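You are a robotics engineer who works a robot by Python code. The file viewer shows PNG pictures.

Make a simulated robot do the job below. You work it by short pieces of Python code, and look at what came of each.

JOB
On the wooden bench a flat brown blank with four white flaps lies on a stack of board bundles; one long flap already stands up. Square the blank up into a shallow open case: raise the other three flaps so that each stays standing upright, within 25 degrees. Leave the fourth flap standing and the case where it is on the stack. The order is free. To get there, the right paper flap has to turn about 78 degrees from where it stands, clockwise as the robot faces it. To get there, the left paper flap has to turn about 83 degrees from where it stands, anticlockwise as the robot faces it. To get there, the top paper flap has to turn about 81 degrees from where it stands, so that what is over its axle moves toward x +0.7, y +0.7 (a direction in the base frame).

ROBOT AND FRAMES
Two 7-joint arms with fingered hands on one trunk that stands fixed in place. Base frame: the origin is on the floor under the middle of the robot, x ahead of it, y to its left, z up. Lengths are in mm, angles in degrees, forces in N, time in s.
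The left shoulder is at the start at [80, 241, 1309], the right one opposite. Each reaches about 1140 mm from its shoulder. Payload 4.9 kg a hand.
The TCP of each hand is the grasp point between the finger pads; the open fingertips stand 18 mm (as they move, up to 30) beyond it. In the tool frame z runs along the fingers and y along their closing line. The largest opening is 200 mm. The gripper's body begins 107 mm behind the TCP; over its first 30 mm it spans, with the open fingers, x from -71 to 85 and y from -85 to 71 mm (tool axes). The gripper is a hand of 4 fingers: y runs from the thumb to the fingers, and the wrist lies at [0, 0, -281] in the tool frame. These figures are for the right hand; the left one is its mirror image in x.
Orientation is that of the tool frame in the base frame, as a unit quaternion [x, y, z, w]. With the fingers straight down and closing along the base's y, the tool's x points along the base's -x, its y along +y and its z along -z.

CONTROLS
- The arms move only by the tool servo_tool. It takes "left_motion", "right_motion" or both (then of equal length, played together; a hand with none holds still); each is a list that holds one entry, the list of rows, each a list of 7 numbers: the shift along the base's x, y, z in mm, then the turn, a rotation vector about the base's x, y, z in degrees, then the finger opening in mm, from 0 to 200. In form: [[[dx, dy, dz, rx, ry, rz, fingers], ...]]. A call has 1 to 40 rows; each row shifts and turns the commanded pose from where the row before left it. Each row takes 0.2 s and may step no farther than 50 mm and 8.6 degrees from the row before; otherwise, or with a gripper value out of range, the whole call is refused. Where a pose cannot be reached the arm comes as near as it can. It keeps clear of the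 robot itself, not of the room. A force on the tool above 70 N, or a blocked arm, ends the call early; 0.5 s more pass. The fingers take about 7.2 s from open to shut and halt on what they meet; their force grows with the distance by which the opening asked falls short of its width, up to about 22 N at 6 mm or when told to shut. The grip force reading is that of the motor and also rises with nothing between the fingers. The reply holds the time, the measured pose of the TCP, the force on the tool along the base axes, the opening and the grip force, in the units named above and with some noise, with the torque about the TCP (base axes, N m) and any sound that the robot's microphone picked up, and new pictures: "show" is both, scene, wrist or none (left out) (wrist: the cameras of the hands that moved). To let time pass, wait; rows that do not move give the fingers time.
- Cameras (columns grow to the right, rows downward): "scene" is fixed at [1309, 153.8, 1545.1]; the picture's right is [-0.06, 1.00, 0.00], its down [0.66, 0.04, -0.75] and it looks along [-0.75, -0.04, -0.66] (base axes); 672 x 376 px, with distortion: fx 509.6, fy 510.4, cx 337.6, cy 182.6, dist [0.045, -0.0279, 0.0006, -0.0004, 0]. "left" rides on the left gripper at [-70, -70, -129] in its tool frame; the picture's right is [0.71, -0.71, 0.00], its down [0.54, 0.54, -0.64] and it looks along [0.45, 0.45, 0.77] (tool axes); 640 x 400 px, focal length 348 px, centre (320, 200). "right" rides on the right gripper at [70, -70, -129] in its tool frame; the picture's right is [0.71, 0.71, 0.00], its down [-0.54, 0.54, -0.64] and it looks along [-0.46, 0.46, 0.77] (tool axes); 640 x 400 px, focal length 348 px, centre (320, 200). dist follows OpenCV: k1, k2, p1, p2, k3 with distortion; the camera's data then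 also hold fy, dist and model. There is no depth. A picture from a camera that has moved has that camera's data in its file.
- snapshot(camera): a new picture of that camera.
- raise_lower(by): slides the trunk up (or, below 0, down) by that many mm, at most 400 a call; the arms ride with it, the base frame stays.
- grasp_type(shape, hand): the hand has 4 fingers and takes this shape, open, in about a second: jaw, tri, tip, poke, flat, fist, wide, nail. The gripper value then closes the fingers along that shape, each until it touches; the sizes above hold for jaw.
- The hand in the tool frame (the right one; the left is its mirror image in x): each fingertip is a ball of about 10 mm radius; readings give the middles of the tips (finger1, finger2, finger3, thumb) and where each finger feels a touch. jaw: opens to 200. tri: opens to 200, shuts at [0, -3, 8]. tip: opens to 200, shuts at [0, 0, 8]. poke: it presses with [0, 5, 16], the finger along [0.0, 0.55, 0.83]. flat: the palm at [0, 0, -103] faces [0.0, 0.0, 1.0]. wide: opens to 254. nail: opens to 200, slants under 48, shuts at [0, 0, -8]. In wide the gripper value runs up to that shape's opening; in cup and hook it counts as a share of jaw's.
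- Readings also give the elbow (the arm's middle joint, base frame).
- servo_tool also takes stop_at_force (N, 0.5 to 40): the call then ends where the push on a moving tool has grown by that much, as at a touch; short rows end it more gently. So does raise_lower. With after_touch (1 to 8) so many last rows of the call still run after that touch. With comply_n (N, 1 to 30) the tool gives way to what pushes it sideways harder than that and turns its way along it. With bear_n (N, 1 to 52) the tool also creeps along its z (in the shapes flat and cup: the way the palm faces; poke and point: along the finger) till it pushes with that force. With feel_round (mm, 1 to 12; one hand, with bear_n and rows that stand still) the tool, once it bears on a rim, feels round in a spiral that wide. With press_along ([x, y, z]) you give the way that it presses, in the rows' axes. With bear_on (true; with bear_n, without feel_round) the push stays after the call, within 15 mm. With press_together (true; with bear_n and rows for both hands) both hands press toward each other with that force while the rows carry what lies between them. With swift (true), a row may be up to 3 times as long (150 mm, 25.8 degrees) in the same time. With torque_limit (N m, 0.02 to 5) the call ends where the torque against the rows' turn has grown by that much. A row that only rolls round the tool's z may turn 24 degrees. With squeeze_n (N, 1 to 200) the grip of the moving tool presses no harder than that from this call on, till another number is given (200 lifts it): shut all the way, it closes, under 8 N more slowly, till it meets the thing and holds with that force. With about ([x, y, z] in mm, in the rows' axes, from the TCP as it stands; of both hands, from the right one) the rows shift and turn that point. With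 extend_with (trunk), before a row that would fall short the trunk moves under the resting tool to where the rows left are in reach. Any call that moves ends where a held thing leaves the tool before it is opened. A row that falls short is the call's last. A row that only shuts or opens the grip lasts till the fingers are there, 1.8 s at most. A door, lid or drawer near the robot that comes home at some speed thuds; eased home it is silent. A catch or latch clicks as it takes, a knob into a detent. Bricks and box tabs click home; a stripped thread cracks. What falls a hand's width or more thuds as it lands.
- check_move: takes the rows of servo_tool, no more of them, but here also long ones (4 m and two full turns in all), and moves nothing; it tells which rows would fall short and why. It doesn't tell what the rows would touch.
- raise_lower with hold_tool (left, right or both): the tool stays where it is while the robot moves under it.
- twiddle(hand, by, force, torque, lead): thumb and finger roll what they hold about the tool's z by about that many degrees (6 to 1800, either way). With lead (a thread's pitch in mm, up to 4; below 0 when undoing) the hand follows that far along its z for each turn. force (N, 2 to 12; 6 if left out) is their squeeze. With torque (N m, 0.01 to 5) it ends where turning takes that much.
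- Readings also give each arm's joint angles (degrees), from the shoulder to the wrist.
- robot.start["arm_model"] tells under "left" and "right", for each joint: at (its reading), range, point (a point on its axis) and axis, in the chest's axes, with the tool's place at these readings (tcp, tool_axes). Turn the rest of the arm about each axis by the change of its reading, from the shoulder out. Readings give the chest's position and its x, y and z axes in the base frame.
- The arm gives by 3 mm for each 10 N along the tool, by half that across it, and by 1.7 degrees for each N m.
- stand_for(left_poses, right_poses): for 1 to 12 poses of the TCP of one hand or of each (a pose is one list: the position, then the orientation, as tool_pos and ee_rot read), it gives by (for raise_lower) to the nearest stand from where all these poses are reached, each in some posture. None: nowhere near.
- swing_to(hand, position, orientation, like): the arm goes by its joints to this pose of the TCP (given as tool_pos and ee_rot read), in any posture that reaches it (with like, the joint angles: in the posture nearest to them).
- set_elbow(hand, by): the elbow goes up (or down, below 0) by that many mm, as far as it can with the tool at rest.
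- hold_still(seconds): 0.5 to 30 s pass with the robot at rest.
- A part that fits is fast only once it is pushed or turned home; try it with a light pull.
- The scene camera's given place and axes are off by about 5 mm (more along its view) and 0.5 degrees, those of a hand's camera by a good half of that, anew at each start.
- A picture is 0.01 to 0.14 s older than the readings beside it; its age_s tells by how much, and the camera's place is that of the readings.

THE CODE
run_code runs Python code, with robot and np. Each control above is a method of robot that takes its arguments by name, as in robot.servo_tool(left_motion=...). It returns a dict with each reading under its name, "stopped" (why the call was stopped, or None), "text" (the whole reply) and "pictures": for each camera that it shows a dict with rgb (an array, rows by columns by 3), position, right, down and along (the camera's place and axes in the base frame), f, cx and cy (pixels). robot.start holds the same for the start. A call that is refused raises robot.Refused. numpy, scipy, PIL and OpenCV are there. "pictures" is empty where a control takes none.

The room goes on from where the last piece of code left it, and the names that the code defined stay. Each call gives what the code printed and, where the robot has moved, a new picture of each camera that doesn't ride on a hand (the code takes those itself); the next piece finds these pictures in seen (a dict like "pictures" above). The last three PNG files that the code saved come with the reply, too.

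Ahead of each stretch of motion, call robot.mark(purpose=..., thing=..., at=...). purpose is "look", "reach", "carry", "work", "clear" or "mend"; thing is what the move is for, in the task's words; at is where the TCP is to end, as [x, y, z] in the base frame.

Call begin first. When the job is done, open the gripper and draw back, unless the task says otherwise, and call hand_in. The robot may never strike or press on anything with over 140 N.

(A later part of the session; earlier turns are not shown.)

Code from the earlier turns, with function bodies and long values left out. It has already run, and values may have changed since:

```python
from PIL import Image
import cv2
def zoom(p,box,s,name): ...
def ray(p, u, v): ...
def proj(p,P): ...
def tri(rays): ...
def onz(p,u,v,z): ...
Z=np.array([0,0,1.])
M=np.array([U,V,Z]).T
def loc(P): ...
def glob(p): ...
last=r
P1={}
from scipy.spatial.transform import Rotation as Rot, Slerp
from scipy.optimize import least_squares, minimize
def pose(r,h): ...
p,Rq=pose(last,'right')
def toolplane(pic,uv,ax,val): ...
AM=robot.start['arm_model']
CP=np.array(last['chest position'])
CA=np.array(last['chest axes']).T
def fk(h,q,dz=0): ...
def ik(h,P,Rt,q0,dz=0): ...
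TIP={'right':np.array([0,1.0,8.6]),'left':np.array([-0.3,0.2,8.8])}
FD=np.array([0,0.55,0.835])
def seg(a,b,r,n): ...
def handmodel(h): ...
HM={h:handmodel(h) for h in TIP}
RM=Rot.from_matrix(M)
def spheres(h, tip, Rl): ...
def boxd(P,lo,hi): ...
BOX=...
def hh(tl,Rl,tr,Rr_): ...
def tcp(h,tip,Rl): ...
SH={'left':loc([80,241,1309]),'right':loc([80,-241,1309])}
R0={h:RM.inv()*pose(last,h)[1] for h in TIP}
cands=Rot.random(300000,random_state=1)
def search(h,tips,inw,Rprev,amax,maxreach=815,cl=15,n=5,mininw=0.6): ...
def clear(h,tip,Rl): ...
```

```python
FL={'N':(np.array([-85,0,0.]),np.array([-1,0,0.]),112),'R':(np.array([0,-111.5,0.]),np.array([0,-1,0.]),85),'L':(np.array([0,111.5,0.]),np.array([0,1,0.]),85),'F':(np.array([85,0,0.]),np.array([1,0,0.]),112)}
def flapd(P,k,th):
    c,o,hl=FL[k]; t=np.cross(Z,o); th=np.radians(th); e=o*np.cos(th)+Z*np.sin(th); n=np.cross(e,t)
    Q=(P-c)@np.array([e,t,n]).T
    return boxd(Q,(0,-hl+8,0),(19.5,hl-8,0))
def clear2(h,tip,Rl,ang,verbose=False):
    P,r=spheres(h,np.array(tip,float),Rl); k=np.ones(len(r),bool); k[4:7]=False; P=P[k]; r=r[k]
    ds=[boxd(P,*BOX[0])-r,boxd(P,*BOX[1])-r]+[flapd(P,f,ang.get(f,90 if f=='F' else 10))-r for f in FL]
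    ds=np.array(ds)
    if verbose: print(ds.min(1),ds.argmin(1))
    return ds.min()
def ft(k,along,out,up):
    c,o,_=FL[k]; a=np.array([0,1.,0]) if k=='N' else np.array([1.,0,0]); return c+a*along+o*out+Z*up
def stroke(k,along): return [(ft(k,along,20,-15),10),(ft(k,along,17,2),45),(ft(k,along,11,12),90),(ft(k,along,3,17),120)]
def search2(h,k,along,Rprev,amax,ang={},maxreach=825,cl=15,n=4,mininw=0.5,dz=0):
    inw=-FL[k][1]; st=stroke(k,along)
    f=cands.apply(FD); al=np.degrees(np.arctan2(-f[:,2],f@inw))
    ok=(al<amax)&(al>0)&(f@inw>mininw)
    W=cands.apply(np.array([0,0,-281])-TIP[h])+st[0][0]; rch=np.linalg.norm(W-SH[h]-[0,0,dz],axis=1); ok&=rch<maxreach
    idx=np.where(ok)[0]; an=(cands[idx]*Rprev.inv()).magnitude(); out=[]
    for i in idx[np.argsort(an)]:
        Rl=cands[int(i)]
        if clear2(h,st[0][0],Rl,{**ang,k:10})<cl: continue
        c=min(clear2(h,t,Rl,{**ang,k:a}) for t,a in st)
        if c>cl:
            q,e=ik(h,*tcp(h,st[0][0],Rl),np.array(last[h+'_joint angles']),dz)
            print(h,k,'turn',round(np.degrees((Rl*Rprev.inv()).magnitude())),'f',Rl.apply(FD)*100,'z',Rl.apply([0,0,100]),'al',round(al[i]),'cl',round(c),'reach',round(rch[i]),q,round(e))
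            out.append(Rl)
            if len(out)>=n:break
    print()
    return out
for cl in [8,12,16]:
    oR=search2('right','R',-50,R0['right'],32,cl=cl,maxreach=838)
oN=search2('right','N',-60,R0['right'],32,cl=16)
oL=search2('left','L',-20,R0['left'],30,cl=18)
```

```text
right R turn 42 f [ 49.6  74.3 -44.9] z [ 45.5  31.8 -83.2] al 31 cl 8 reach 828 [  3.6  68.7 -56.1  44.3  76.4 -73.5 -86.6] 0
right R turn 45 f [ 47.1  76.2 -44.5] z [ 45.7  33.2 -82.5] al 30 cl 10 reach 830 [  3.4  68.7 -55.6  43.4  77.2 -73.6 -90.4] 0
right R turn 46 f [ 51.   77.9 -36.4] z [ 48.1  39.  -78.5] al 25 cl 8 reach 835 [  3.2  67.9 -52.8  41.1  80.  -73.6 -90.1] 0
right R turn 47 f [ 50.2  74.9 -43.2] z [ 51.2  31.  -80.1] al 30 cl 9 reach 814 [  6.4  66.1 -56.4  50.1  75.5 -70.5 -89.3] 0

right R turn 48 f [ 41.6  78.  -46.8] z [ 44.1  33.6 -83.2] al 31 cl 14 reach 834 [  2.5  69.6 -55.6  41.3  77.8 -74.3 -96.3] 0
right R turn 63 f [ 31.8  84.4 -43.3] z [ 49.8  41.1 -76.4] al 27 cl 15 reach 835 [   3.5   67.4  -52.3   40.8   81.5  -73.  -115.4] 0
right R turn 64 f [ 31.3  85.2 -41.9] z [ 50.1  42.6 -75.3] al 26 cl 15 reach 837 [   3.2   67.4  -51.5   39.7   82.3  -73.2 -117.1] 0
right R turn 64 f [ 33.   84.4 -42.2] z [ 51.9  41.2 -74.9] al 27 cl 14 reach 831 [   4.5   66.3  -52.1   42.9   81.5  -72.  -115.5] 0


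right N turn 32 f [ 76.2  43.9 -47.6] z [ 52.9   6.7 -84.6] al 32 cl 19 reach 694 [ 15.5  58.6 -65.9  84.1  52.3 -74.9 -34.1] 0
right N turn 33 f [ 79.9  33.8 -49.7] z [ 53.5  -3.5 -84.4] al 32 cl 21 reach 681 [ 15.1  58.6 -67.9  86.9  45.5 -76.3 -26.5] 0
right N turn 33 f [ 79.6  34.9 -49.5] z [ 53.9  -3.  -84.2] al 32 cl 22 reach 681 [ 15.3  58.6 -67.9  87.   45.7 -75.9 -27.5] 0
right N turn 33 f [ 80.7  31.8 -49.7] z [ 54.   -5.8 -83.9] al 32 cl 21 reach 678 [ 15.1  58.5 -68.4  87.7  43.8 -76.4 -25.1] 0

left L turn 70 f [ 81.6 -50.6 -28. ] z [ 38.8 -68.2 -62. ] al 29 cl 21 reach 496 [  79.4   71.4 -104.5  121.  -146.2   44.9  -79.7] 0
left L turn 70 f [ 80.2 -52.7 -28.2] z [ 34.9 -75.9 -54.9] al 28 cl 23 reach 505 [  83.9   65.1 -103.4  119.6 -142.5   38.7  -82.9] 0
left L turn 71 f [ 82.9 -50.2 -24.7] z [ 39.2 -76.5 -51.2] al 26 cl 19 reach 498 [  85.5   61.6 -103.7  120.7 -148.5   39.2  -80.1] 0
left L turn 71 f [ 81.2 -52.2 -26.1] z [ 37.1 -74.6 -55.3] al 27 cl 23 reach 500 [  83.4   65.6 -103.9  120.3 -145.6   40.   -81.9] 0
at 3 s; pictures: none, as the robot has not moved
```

```python
def mk(f,z):
    f=np.array(f,float);z=np.array(z,float);f/=np.linalg.norm(f);z/=np.linalg.norm(z)
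    return Rot.align_vectors([f,z],[FD,[0,0,1]],weights=[100,1])[0]
def info(h,k,along,Rl,ang):
    inw=-FL[k][1]; f=Rl.apply(FD); st=stroke(k,along)
    q,e=ik(h,*tcp(h,st[0][0],Rl),np.array(last[h+'_joint angles']))
    print(h,k,'f',f*100,'z',Rl.apply([0,0,100]),'al',round(np.degrees(np.arctan2(-f[2],f@inw))),q,round(e))
    for t,a in st: clear2(h,t,Rl,{**ang,k:a},True)
RR=mk([41,79,-45],[45,34,-82]); RN=mk([77,49,-41],[56,11,-82]); RL=mk([62,-71,-33],[28,-60,-75])
info('right','R',-48,RR,{}); info('right','R',-48,RR,{'N':90})
info('right','N',-55,RN,{}); info('right','N',-55,RN,{'R':90})
info('left','L',-10,RL,{'N':90,'R':90})
RLH=mk([52,-62,-59],[17,-38,-91]); tLH=np.array([10,58,10.])
RRH=mk([62,40,-67],[34,-5,-94]); tRH=np.array([-15,-50,10.])
print('LH',RLH.apply([0,0,100]),ik('left',*tcp('left',tLH,RLH),np.array(last['left_joint angles']))); clear2('left',tLH,RLH,{'N':90,'R':90},True)
print('RH',RRH.apply([0,0,100]),ik('right',*tcp('right',tRH,RRH),np.array(last['right_joint angles']))); clear2('right',tRH,RRH,{'N':90,'R':90},True)
print([hh(tLH,RLH,t,RR) for t,_ in stroke('R',-48)])
print([hh(tLH,RLH,t,RN) for t,_ in stroke('N',-55)])
print(hh(tLH,RLH,tRH,RRH))
print([hh(t,RL,tRH,RRH) for t,_ in stroke('L',-10)])
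```

```text
right R f [ 41.1  79.2 -45.1] z [ 45.3  35.3 -81.9] al 30 [  2.3  69.4 -54.8  40.3  78.7 -74.  -98.7] 0
[ 16.9  66.6  18.6  12.9 184.2 100.8] [14 12 12 15 20 36]
[ 18.7  83.6  14.   16.3 188.4 103.1] [12 12 12 15 20 36]
[ 21.1  93.6  13.   22.5 187.8 103.9] [12 12 12 15 20 36]
[ 23.5  98.6  12.   26.4 183.5 103. ] [12 12 12 14 20 36]
right R f [ 41.1  79.2 -45.1] z [ 45.3  35.3 -81.9] al 30 [  2.3  69.4 -54.8  40.3  78.7 -74.  -98.7] 0
[ 16.9  66.6  16.5  12.9 184.2 100.8] [14 12 26 15 20 36]
[ 18.7  83.6  25.   16.3 188.4 103.1] [12 12 14 15 20 36]
[ 21.1  93.6  21.4  22.5 187.8 103.9] [12 12 14 15 20 36]
[ 23.5  98.6  18.1  26.4 183.5 103. ] [12 12 14 14 20 36]
right N f [ 76.9  49.  -41. ] z [ 57.3  12.7 -80.9] al 28 [ 17.   56.3 -64.6  85.1  54.2 -72.  -37.9] 0
[ 19.5  73.   17.9  23.6 123.6 162. ] [36 12 36 36 20 35]
[ 36.3  88.7  24.3  38.6 131.5 161.8] [36 12 36 36 23 36]
[ 46.3  97.5  27.   47.5 135.7 158. ] [36 12 36 36 24 36]
[ 50.4 101.6  34.5  52.3 137.2 151.5] [12 12 36 36 12 36]
right N f [ 76.9  49.  -41. ] z [ 57.3  12.7 -80.9] al 28 [ 17.   56.3 -64.6  85.1  54.2 -72.  -37.9] 0
[ 19.5  73.   17.9   8.5 123.6 162. ] [36 12 36 36 20 35]
[ 36.3  88.7  24.3  20.4 131.5 161.8] [36 12 36 36 23 36]
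[ 46.3  97.5  27.   28.5 135.7 158. ] [36 12 36 36 24 36]
[ 50.4 101.6  34.5  33.2 137.2 151.5] [12 12 36 36 12 36]
left L f [ 62.1 -71.1 -33. ] z [ 26.3 -59.1 -76.3] al 25 [  71.6   87.2 -107.3  114.9 -124.    40.4 -112.2] 0
[ 17.7  68.5  17.3 206.6  16.6  59.3] [12 36 11  8 15 24]
[ 34.7  85.5  28.4 207.5  23.1  65.8] [12 36 12  8 14 24]
[ 44.7  95.5  35.4 204.7  26.   70. ] [12 36 12  8 12 24]
[ 49.7 100.5  39.4 198.6  33.2  71.9] [12 36 12 11 12 24]
LH [ 13.7 -35.4 -92.5] (array([  54.2,   88.1,  -97.2,   95.4, -100.1,   61.9, -131.7]), np.float64(0.011731950871213752))
[ 19.8 107.8  49.  127.5  19.1  31.9] [36 36 11  8 36 36]
RH [ 35.3  -3.3 -93.5] (array([ -4.2,  74.1, -67.3,  53.5,  58.9, -77.6, -43.1]), np.float64(0.00881150747442451))
[ 13.3 101.3  -0.4  35.1 100.5  69.5] [12 12 11 36  8 36]
[np.float64(60.99766078024173), np.float64(57.716880896698385), np.float64(53.2743781993931), np.float64(46.87552745249286)]
[np.float64(10.821290608350637), np.float64(9.588427535615978), np.float64(9.133440650146625), np.float64(5.487122486136869)]
8.456176505475952
[np.float64(73.39881619135399), np.float64(74.19917879326694), np.float64(64.14291382324295), np.float64(54.80350653237515)]
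at 3 s; pictures: none, as the robot has not moved
```

```python
stN=stroke('N',-62); stR=stroke('R',-48)
def unpack(x):
    return np.r_[x[0:2],10],Rot.from_rotvec(np.radians(x[2:5]))*RL,np.r_[x[5:7],10],Rot.from_rotvec(np.radians(x[7:10]))*RR
def terms(x):
    tl,Rl,tr,Rr_=unpack(x); a={'N':95,'R':95}
    rch=np.linalg.norm(Rr_.apply([0,0,-290])+tr-SH['right'])
    return np.array([clear2('left',tl,Rl,a),clear2('right',tr,Rr_,a),hh(tl,Rl,stN[3][0],RN)*0.45,hh(tl,Rl,stN[0][0],RN)*0.45,hh(tl,Rl,tr,Rr_)*0.45,(850-rch)])
def cost(x):
    t=terms(x); return np.log(np.exp(-t/2).sum())*2+0.002*(x[2:5]@x[2:5]+x[7:10]@x[7:10])+0.05*(max(0,abs(x[1])-65)**2+max(0,abs(x[6])+-65)**2+max(0,abs(x[0])-35)**2+max(0,abs(x[5])-35)**2)
x0=np.r_[20,60,np.degrees((RLH*RL.inv()).as_rotvec()),0,-55,np.degrees((mk([45,60,-66],[36,8,-93])*RR.inv()).as_rotvec())]
s=minimize(cost,x0,method='Powell',options={'maxfev':5000}); print(s.x,terms(s.x))
tLH,RLH,tRH,RRH=unpack(s.x)
for h,t,R_ in [('left',tLH,RLH),('right',tRH,RRH)]:
    print(h,t,R_.apply(FD)*100,R_.apply([0,0,100]),ik(h,*tcp(h,t,R_),np.array(last[h+'_joint angles'])));clear2(h,t,R_,{'N':95,'R':95},True)
print([hh(tLH,RLH,t,RR) for t,_ in stR]);print([hh(t,RL,tRH,RRH) for t,_ in stroke('L',0)])
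```

```text
[ 35.1  65.2   7.6  -1.7  -7.   16.  -19.3   9.9   9.1 -20.9] [12.1 11.  16.1 17.9 12.7 13.1]
left [35.1 65.2 10. ] [ 54.3 -73.3 -40.9] [ 21.9 -51.4 -82.9] (array([  60.3,   88.1, -100.9,  100.2, -107.7,   47.9, -132.4]), np.float64(0.01296752085581862))
[ 14.7 102.2  58.6 146.2  12.1  12.1] [36 36 10  8 36 36]
right [ 16.  -19.3  10. ] [ 61.5  67.7 -40.4] [ 44.7  33.1 -83.1] (array([ -7.2,  71.9, -55.8,  39.7,  75.5, -71.1, -63.9]), np.float64(0.020356963103049835))
[ 15.8 103.8  11.   33.3  93.6  37.6] [12 12 10  2  8 36]
[np.float64(86.50277713804917), np.float64(83.75466217835825), np.float64(79.33102405451739), np.float64(72.8589175381743)]
[np.float64(65.39726554858623), np.float64(67.12326126535814), np.float64(65.82081143234059), np.float64(61.12719263701963)]
at 3 s; pictures: none, as the robot has not moved
```

```python
def opthold(h,Rref,ang,others):
    def un(x): return np.r_[x[:2],10],Rot.from_rotvec(np.radians(x[2:5]))*Rref
    def tm(x):
        t,R_=un(x); rch=np.linalg.norm(R_.apply([0,0,-290])+t-SH[h])
        o=[(hh(t,R_,a,b) if h=='left' else hh(a,b,t,R_))*0.45 for a,b in others]
        return np.array([clear2(h,t,R_,ang),850-rch]+o)
    def c(x):
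        t=tm(x); return np.log(np.exp(-t/2).sum())*2+0.004*(x[2:5]@x[2:5])+0.05*(max(0,abs(x[1])-55)**2+max(0,abs(x[0])-30)**2)
    best=None; rng=np.random.default_rng(0)
    for i in range(8):
        s=minimize(c,np.r_[rng.uniform(-30,30),rng.uniform(-50,50),rng.normal(0,15,3)],method='Nelder-Mead',options={'maxfev':600})
        if best is None or s.fun<best.fun: best=s
    t,R_=un(best.x); print(h,best.x,tm(best.x),R_.apply(FD)*100,R_.apply([0,0,100]),ik(h,*tcp(h,t,R_),np.array(last[h+'_joint angles'])));clear2(h,t,R_,ang,True)
    return t,R_
print('option 1')
tLH,RLH=opthold('left',RL,{'N':95,'R':95},[(stN[3][0],RN),(stN[0][0],RN),(stR[3][0],RR)])
tRH,RRH=opthold('right',RR,{'N':95,'R':95},[(stroke('L',0)[3][0],RL)])
print('option 2')
tRH2,RRH2=opthold('right',RN,{},[(stroke('L',0)[3][0],RL)])
tLH2,RLH2=opthold('left',RL,{'N':95,'R':95,'L':95},[(stN[3][0],RN),(stN[0][0],RN),(stR[3][0],RR)])
```

```text
option 1
left [ -3.5  57.7   7.9 -11.3 -30. ] [ 20.3 244.4  26.4  20.9  41.5] [ 25.7 -89.9 -35.5] [ 10.7 -58.  -80.8] (array([  62.3,   84.9,  -99. ,  102. , -101.8,   46.5, -162.4]), np.float64(0.018789639085402703))
[ 20.3 108.3  20.3 141.6  22.9  20.3] [36 36 12 24  3 34]
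right [ 10.3 -33.    9.7  12.8 -34.1] [19.7 22.7 22.7] [ 71.1  52.6 -46.5] [ 43.6  22.7 -87.1] (array([ -5.8,  72. , -58.6,  44.5,  69.8, -71.8, -45.6]), np.float64(0.013531327866523305))
[ 20.5 108.5  19.7  24.6  90.8  48.2] [12 12 10 36  8 36]
option 2
right [-30.9 -53.1  13.1  14.5  -5.8] [27.9 32.5 31.2] [ 70.7  51.7 -48.2] [ 37.7  27.4 -88.4] (array([ -1.4,  70.7, -57.6,  48.9,  71.5, -77.8, -40.2]), np.float64(0.010094100435291603))
[ 27.9 115.9  28.4  27.9 116.4  85.9] [12 12 12 36  8 36]
left [32.6 21.8 14.1  3.   5.4] [ 11.5 198.6   8.6  12.9  10.2] [ 65.7 -54.6 -51.9] [ 26.4 -36.1 -89.5] (array([  49.5,   90.5, -100.7,   93.2, -107.6,   58.2, -116.3]), np.float64(0.009786722891523223))
[ 19.2 107.2  62.   86.9  11.5  19.7] [36 36  2  8 35 35]
at 3 s; pictures: none, as the robot has not moved
```

```python
from scipy.interpolate import CubicSpline, PchipInterpolator
RLH=mk([40,-83,-39],[16,-54,-83]); tLH=np.array([0,57,10.])
clear2('left',tLH,RLH,{'N':95,'R':95},True); print([hh(tLH,RLH,t,RN) for t,_ in stN]); info('left','L',-5,RLH,{'N':95,'R':95})
def tipnow(r,h):
    p,R_=pose(r,h); return loc(p+R_.apply(r[h+'_fingertips'][3]))
def state(r,h):
    p,R_=pose(r,h); return loc(p+R_.apply(TIP[h])),RM.inv()*R_
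def ease(n,a=0.25):
    t=np.linspace(0,1,n+1); v=1/(1-a)
    return np.where(t<a,v*t*t/(2*a),np.where(t>1-a,1-v*(1-t)**2/(2*a),v*(t-a/2)))
def path(pts,Ra,Rb,n,rs=(0,1),a=0.25):
    pts=np.array(pts,float); d=np.r_[0,np.cumsum(np.linalg.norm(np.diff(pts,axis=0),axis=1)+1e-6)]; d/=d[-1]
    cs=PchipInterpolator(d,pts); s=ease(n,a); sl=Slerp([0,1],Rot.concatenate([Ra,Rb]))
    return [(cs(x),sl(np.clip((x-rs[0])/(rs[1]-rs[0]),0,1))) for x in s]
def rows(h,pa):
    T=[tcp(h,t,R_) for t,R_ in pa]
    return [[[*map(float,b[0]-a[0]),*map(float,np.degrees((b[1]*a[1].inv()).as_rotvec())),0.0] for a,b in zip(T,T[1:])]]
tl,Rl_=state(last,'left'); tr,Rr_=state(last,'right')
pl=path([tl,(-20,110,95),(0,57,38)],Rl_,RLH,20,rs=(0,0.97))
pr=path([tr,(-190,-95,25),ft('N',-58,48,-12)],Rr_,RN,20,rs=(0,0.97))
print([round(clear2('left',*x,{})) for x in pl]);print([round(clear2('right',*x,{})) for x in pr]);print([round(hh(*a,*b)) for a,b in zip(pl,pr)])
print(np.abs(np.array(rows('left',pl)[0])).max(0))
print(robot.check_move(left_motion=rows('left',pl),right_motion=rows('right',pr))['text'])
```

```text
[ 17.9 105.9  27.4 142.9  18.7  25.9] [36 36 12 24 36 35]
[np.float64(27.183101317839935), np.float64(30.55675240621658), np.float64(34.77749143580637), np.float64(38.216981245207094)]
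left L f [ 40.  -82.9 -39. ] z [ 16.1 -54.1 -82.5] al 25 [  69.6   87.6 -104.5  109.4 -107.4   44.  -146.8] 0
[ 11.1  80.9  12.8 209.    7.5  60.4] [12 36 11 20 12 24]
[ 27.2  97.9  22.3 210.   13.6  67.7] [12 36 12 24 12 24]
[ 36.9 107.9  27.  206.3  17.6  68.7] [12 36 12 24 12 36]
[ 41.9 112.9  29.7 199.9  25.3  63.5] [12 36 12 24 12 36]
[272, 270, 265, 257, 246, 232, 218, 205, 193, 181, 170, 160, 142, 123, 104, 86, 70, 59, 51, 46, 44]
[250, 249, 245, 238, 227, 213, 198, 182, 168, 153, 139, 125, 111, 97, 80, 63, 47, 36, 28, 23, 22]
[411, 407, 397, 381, 359, 334, 308, 284, 262, 236, 208, 181, 156, 132, 110, 89, 71, 57, 47, 39, 37]
[20.  10.7 14.8  1.1  2.5  6.8  0. ]
every row is in reach
left fingertips at the last pose, as now bent (base frame): [[769.0, 265.0, 1044.0], [806.0, 293.0, 1057.0], [787.0, 330.0, 1033.0], [802.0, 285.0, 1000.0]]
right fingertips at the last pose, as now bent (base frame): [[744.0, 88.0, 973.0], [772.0, 115.0, 998.0], [806.0, 84.0, 995.0], [789.0, 109.0, 948.0]]
at 3 s; pictures: scene
```

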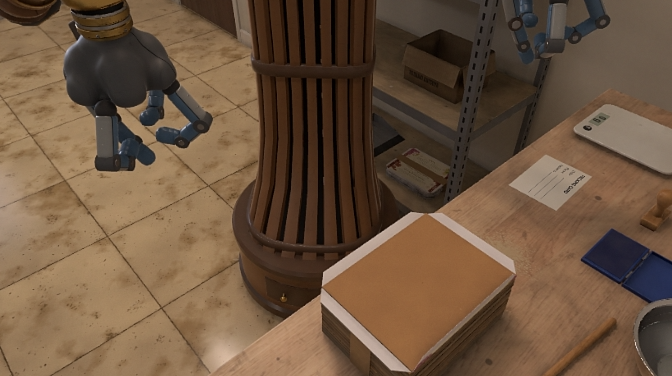

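```python
def fl(x): return [float(v) for v in x]
robot.mark(purpose='reach',thing='brown blank (left hand) and top paper flap (right hand)',at=fl(tcp('left',*pl[-1])[0]))
r=robot.servo_tool(left_motion=rows('left',pl),right_motion=rows('right',pr),show='both'); last=r
print(r['text']); print(tipnow(r,'left'),tipnow(r,'right'))
P2={c:robot.snapshot(camera=c)['pictures'][c] for c in ['scene','left','right']}; r2=r
zoom(P2['left'],(0,0,640,400),2,'a.png');zoom(P2['right'],(0,0,640,400),2,'b.png');zoom(P2['scene'],(260,140,560,376),4,'c.png')
```

```text
time: 8.3
left_tool_pos: [797.1, 286.2, 1004.6]
left_ee_rot: [0.747, 0.595, 0.115, 0.273]
left_wrist_force: [0.1, 1.2, -0.4]
left_moment: [-0.03, 0.03, -0.02]
left_gripper_width: 0.0
left_gripper_force: 0.1
left_shape: poke
left_fingertips: [[-34.3, 0.1, -39.8], [-1.3, 33.3, -38.5], [34.3, 0.1, -39.0], [-0.6, 0.0, 8.9]]
left_joint angles: [62.2, 84.7, -94.1, 105.4, -106.8, 54.2, -145.8]
left_elbow: [322.2, 615.4, 1265.2]
right_tool_pos: [786.3, 103.7, 953.7]
right_ee_rot: [-0.018, 0.952, 0.257, 0.167]
right_wrist_force: [-0.5, 0.3, 0.5]
right_moment: [-0.01, -0.02, -0.03]
right_gripper_width: 0.0
right_gripper_force: 0.0
right_shape: poke
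right_fingertips: [[33.7, 0.4, -39.5], [0.2, 33.6, -38.8], [-34.4, -0.4, -39.1], [0.0, 0.1, 7.6]]
right_joint angles: [23.8, 59.8, -72.9, 91.8, 58.3, -69.8, -33.1]
right_elbow: [456.3, -362.9, 1094.4]
left joints allow a turn about the tool's z of: [30.0, -350.0]
right joints allow a turn about the tool's z of: [230.0, -150.0]
trunk travel left (down, up): [-327.0, 513.0]
chest position: [5.8, 2.0, 1308.3]
chest axes: [[1.0, 0.0, -0.0051], [0.0, 1.0, -0.0014], [0.0051, 0.0014, 1.0]]
[-3.4 56.5 38.3] [-136.7  -58.6  -11.5]
at 8 s; pictures: scene, a.png, b.png, c.png
```

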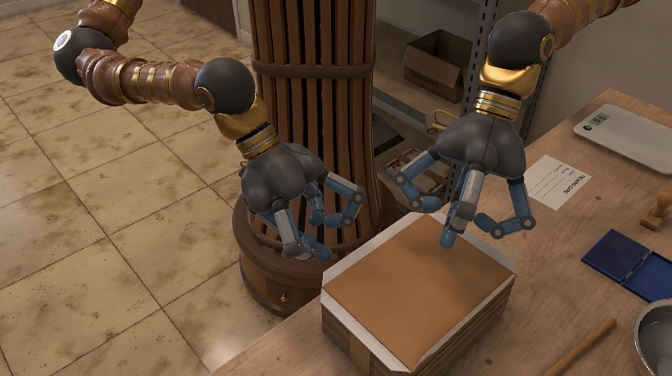

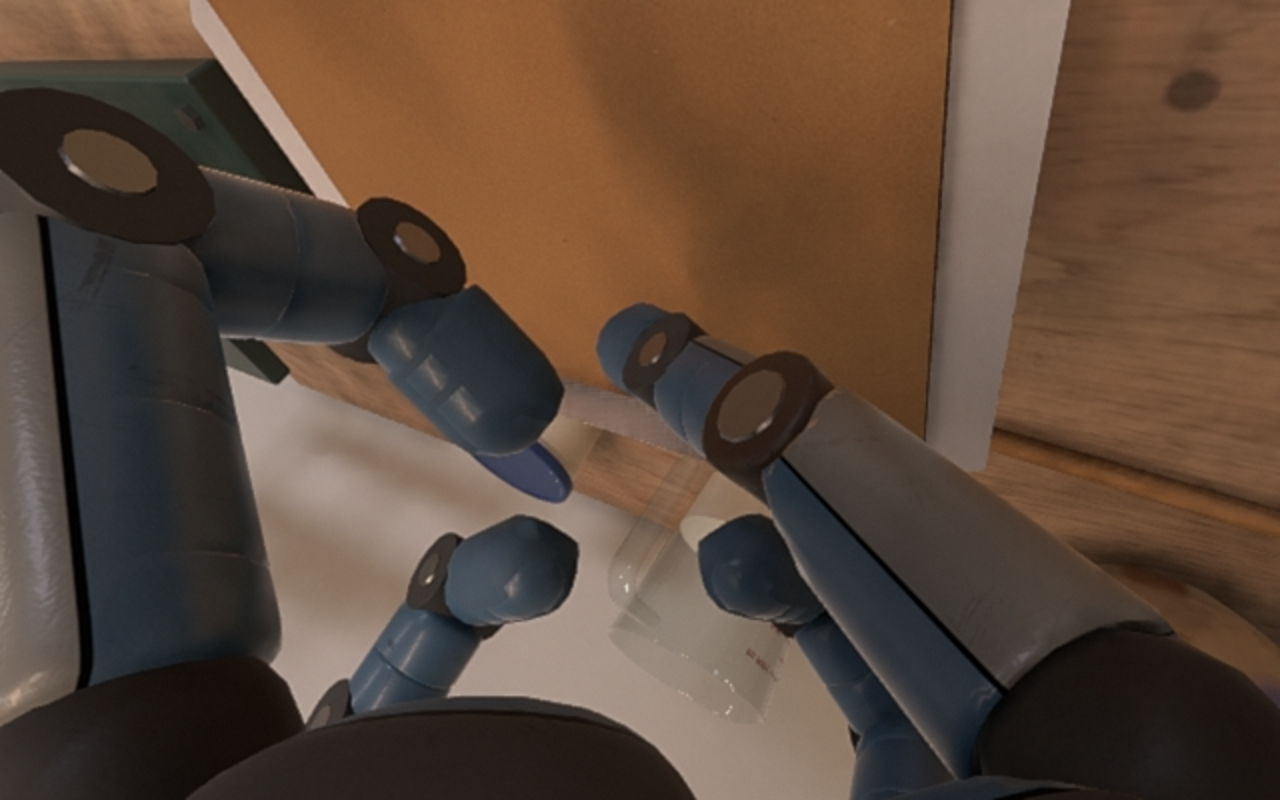

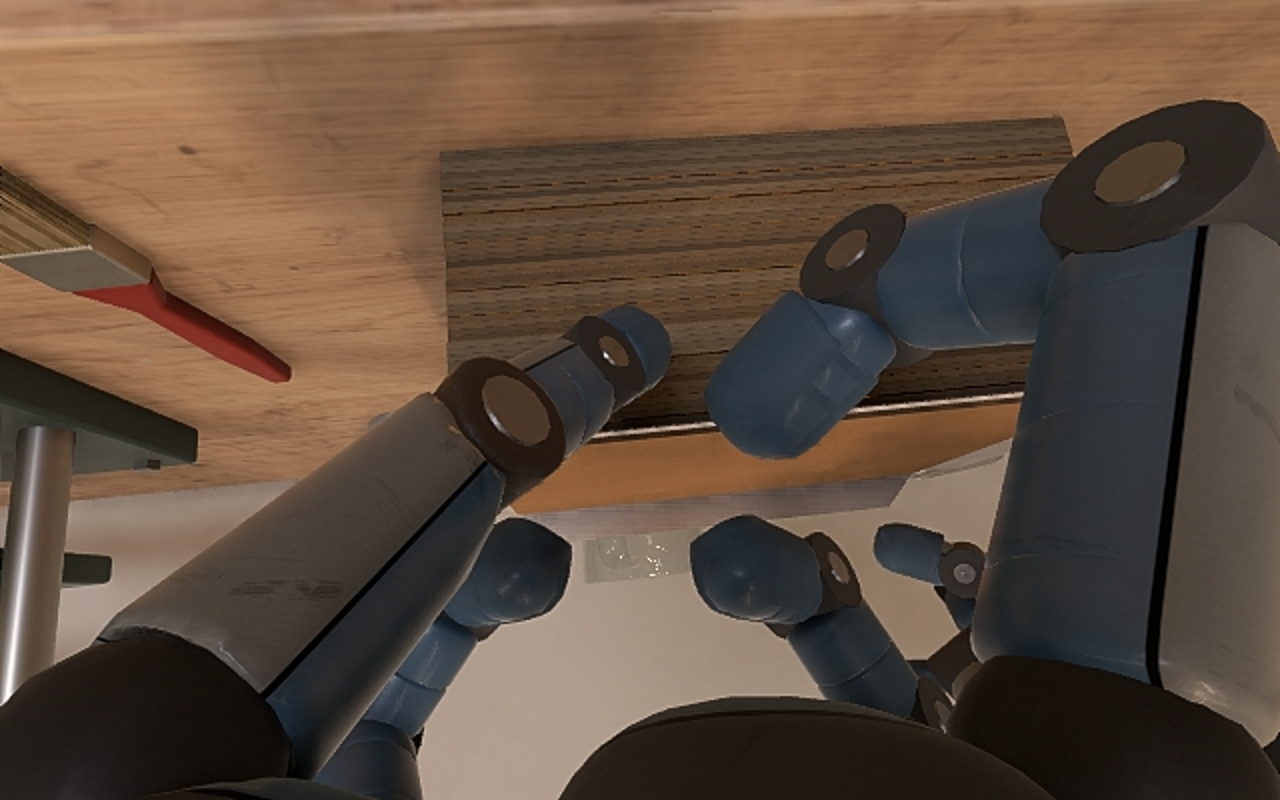

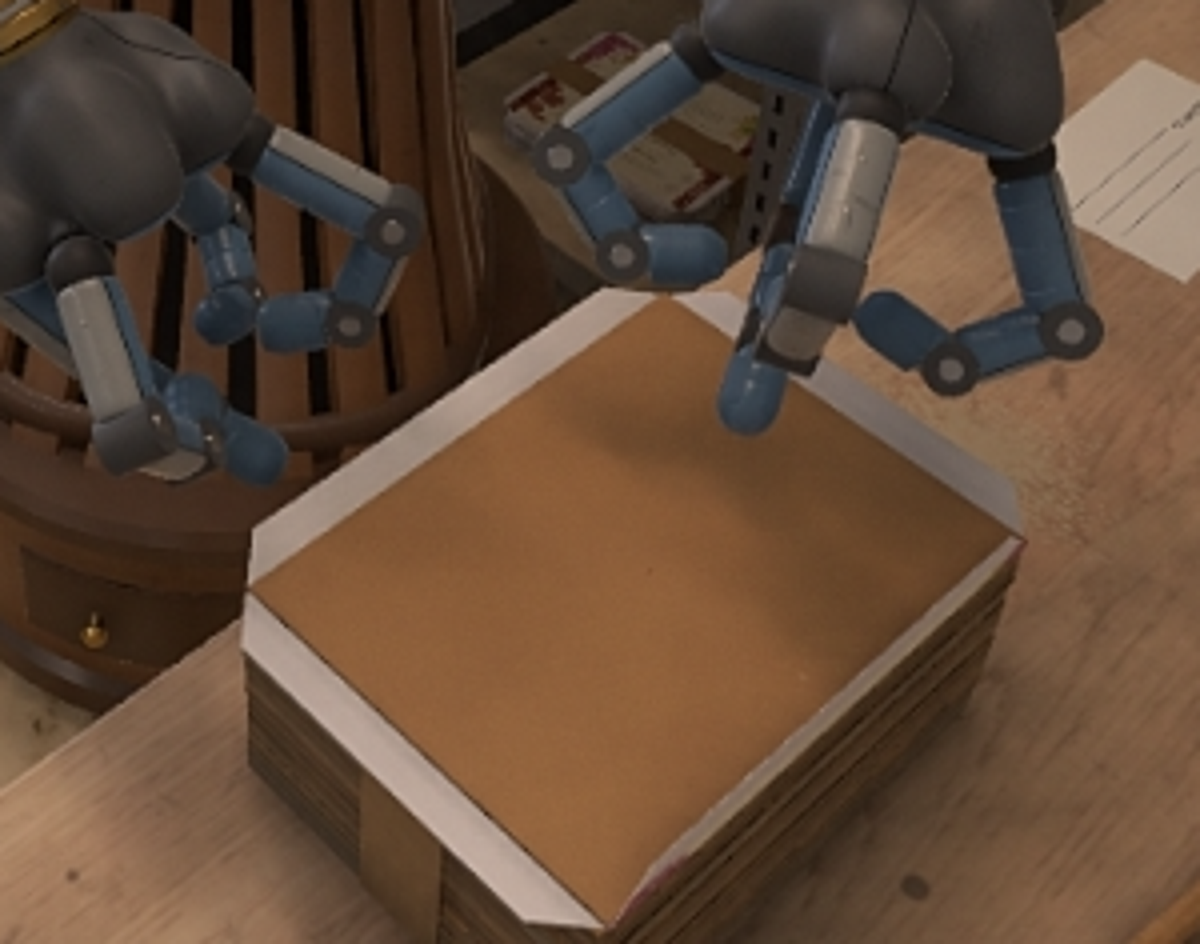

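```python
TIP={'right':np.array([0,0.1,8.0]),'left':np.array([-0.3,0.1,8.5])}
def overlay(p,r,name,box=None,s=2,ang={'N':9,'R':12,'L':7,'F':90},off=np.zeros(3),W=19):
    img=p['rgb']; box=box or (0,0,img.shape[1],img.shape[0])
    im=np.array(Image.fromarray(img).crop(box).resize(((box[2]-box[0])*s,(box[3]-box[1])*s),Image.BICUBIC))
    def px(P): return (proj(p,P)-box[:2])*s
    def line(a,b,c):
        pts=[glob(a+(b-a)*t+off) for t in np.linspace(0,1,12)]
        pts=[px(q) for q in pts if (q-p['position'])@p['along']>20]
        if len(pts)>1: cv2.polylines(im,[np.round(pts).astype(np.int32)],False,c,1,cv2.LINE_AA)
    for k,(c,o,hl) in FL.items():
        t=np.cross(Z,o); th=np.radians(ang[k]); e=(o*np.cos(th)+Z*np.sin(th))*W
        q=[c-t*hl,c-t*(hl-18)+e,c+t*(hl-18)+e,c+t*hl]
        for i in range(4): line(q[i],q[(i+1)%4],(0,255,0) if i==3 else (255,0,0))
    if r:
        for h in TIP:
            pp,R_=pose(r,h)
            for f in r[h+'_fingertips']:
                q=pp+R_.apply(f); d=(q-p['position'])@p['along']
                if d>30 and np.abs(px(q)).max()<5000: cv2.circle(im,tuple(int(v) for v in np.round(px(q))),int(10*p['f']/d*s),(255,255,0),1,cv2.LINE_AA)
    Image.fromarray(im).save(name)
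overlay(P2['left'],r2,'a.png');overlay(P2['right'],r2,'b.png');overlay(P2['scene'],r2,'c.png',(260,140,560,376),4)
```

```text
at 8 s; pictures: a.png, b.png, c.png
```

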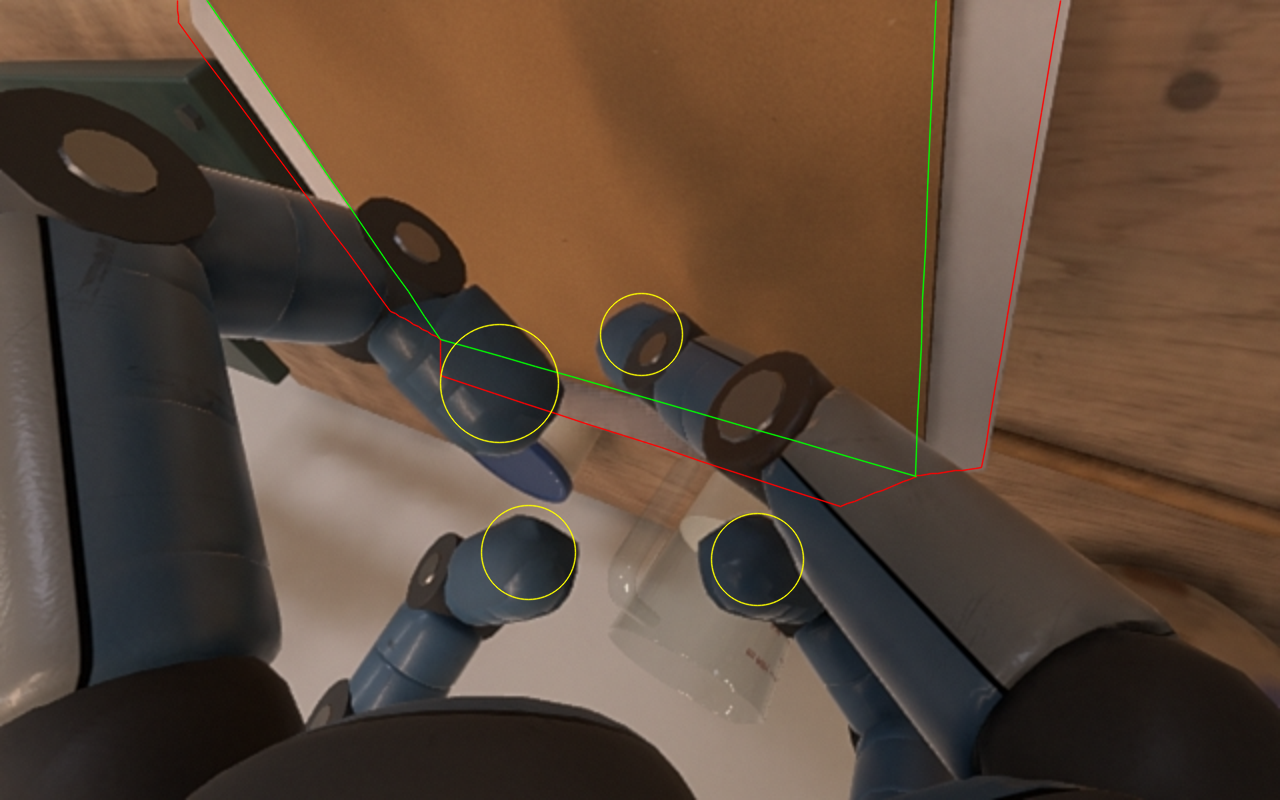

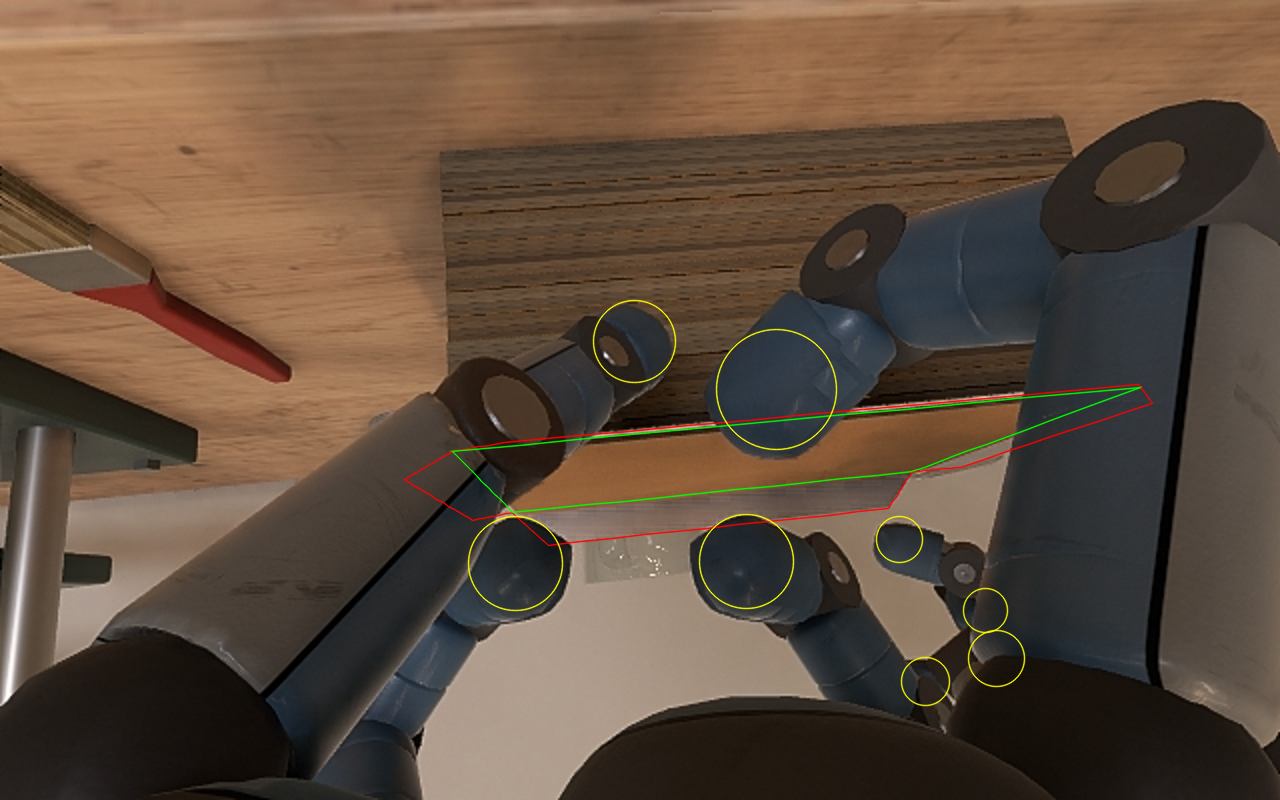

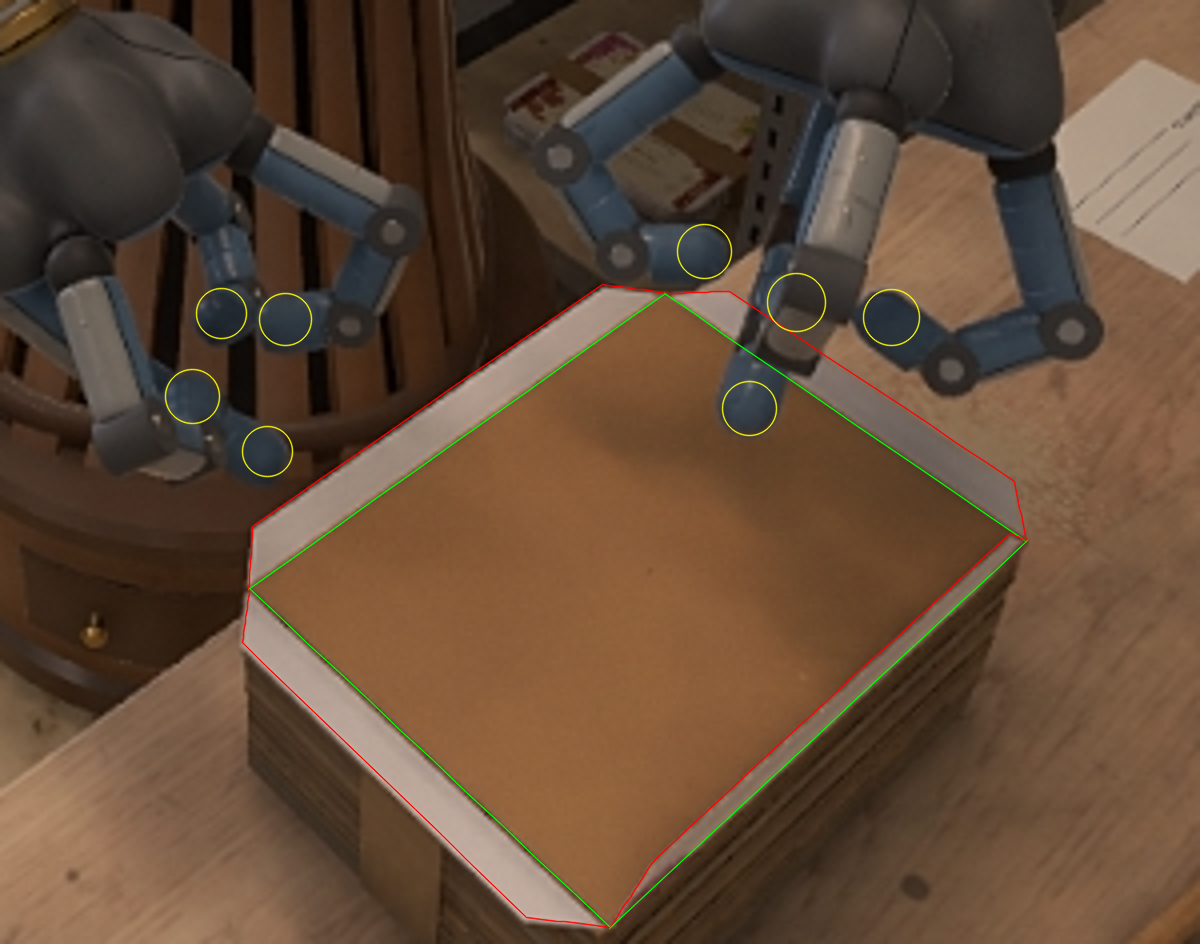

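```python
tl,Rl_=state(last,'left')
robot.mark(purpose='work',thing='brown blank (hold it down)',at=fl(tcp('left',[tl[0],tl[1],10],Rl_)[0]))
rw=[[0,0,d,0,0,0,0] for d in [-4,-5,-3,0,0,0,0,0]]
r=robot.servo_tool(left_motion=[rw],bear_n=5,press_along=[0,0,-1],bear_on=True,show='both'); last=r
print(r['text']); print(tipnow(r,'left'),tipnow(r,'right'))
P3={c:robot.snapshot(camera=c)['pictures'][c] for c in ['scene','left','right']}; r3=r
overlay(P3['left'],r,'a.png');overlay(P3['scene'],r,'c.png',(260,140,560,376),4)
```

```text
time: 10.4
left_tool_pos: [796.5, 286.5, 978.3]
left_ee_rot: [0.746, 0.596, 0.115, 0.272]
left_wrist_force: [0.5, 0.4, -0.7]
left_mean force: [-0.14, 0.06, -0.06]
left_still pressing with: 5
left_moment: [0.02, 0.0, 0.03]
left_gripper_width: 0.0
left_gripper_force: 0.0
left_shape: poke
left_fingertips: [[-34.3, 0.1, -39.8], [-1.3, 33.3, -38.5], [34.3, 0.1, -39.0], [-0.6, 0.0, 8.9]]
left_joint angles: [62.0, 83.0, -96.1, 104.6, -109.0, 52.7, -145.8]
left_elbow: [325.0, 614.0, 1249.1]
right_tool_pos: [786.3, 103.9, 953.6]
right_ee_rot: [-0.018, 0.952, 0.257, 0.167]
right_wrist_force: [-1.3, -0.4, 0.3]
right_mean force: [-0.16, -0.08, -0.19]
right_moment: [0.03, 0.03, 0.03]
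right_gripper_width: 0.0
right_gripper_force: 0.1
right_shape: poke
right_fingertips: [[33.7, 0.4, -39.5], [0.2, 33.6, -38.8], [-34.4, -0.4, -39.1], [0.0, 0.1, 7.6]]
right_joint angles: [23.8, 59.8, -72.9, 91.8, 58.3, -69.8, -33.1]
right_elbow: [456.3, -362.9, 1094.4]
left joints allow a turn about the tool's z of: [30.0, -350.0]
trunk travel left (down, up): [-327.0, 513.0]
chest position: [5.9, 2.1, 1308.3]
chest axes: [[1.0, 0.0, -0.0051], [0.0, 1.0, -0.0014], [0.0051, 0.0014, 1.0]]
[-3.6 57.2 11.9] [-136.5  -58.5  -11.6]
at 10 s; pictures: scene, a.png, c.png
```

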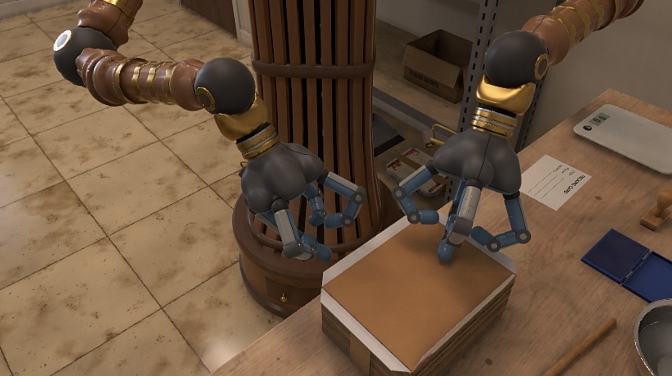

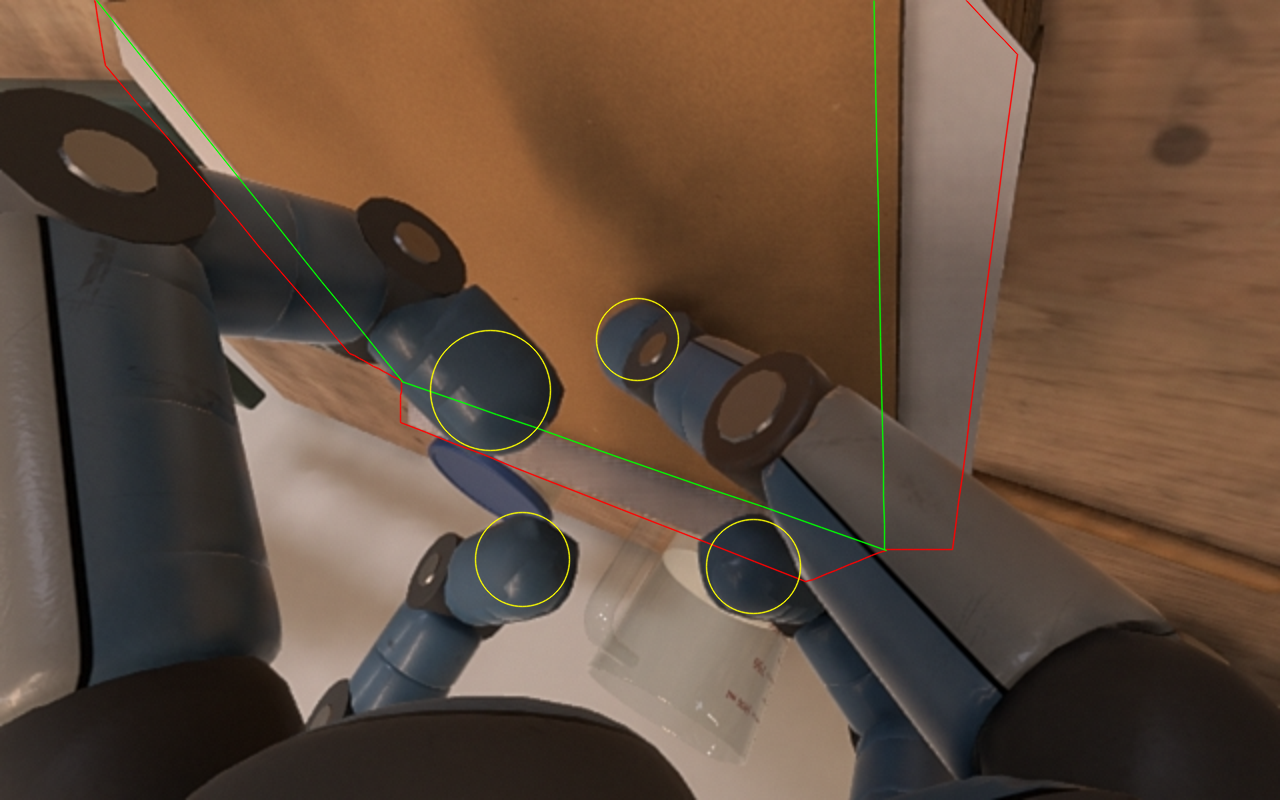

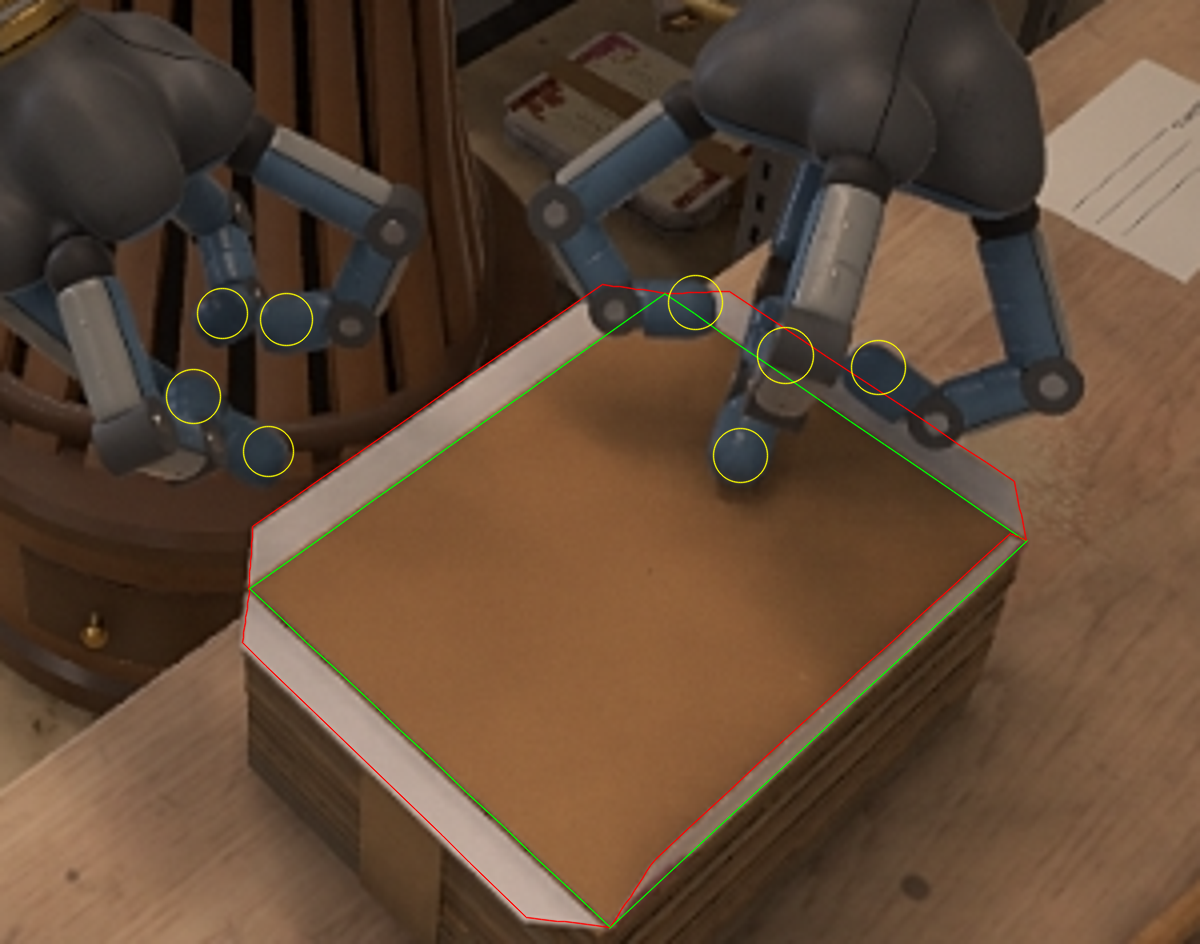

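```python
def brief(r):
    print('t',r['time'],'stopped',r['stopped'])
    for h in TIP:
        print(h,'tip',tipnow(r,h),'th',r[h+'_fingertips'][3],'F',r[h+'_wrist_force'],r.get(h+'_mean force'),'M',r[h+'_moment'])
    print([l for l in r['text'].split('\n') if any(w in l for w in ['touch','sound','press','short','feel'])])
tr,Rr_=state(last,'right')
pr=path([tr,ft('N',-58,19,-14)],Rr_,Rr_,5)
robot.mark(purpose='reach',thing='top paper flap',at=fl(tcp('right',*pr[-1])[0]))
r=robot.servo_tool(right_motion=rows('right',pr),show='both'); last=r; brief(r)
overlay(r['pictures']['right'],r,'a.png');overlay(r['pictures']['scene'],r,'c.png',(260,140,560,376),4)
```

```text
t 11.9 stopped None
right tip [-103.2  -58.7  -12.7] th [0.0, 0.1, 7.6] F [1.8, 0.0, 0.5] None M [0.02, 0.0, -0.01]
left tip [-1.  56.9  8.7] th [0.1, 2.6, 7.3] F [-0.6, 0.6, 3.7] None M [-0.01, -0.03, 0.0]
['left_still pressing with: 5', 'left_touch: [-, -, -, [5.7, 1.2, 18.2]]']
at 12 s; pictures: scene, a.png, c.png
```

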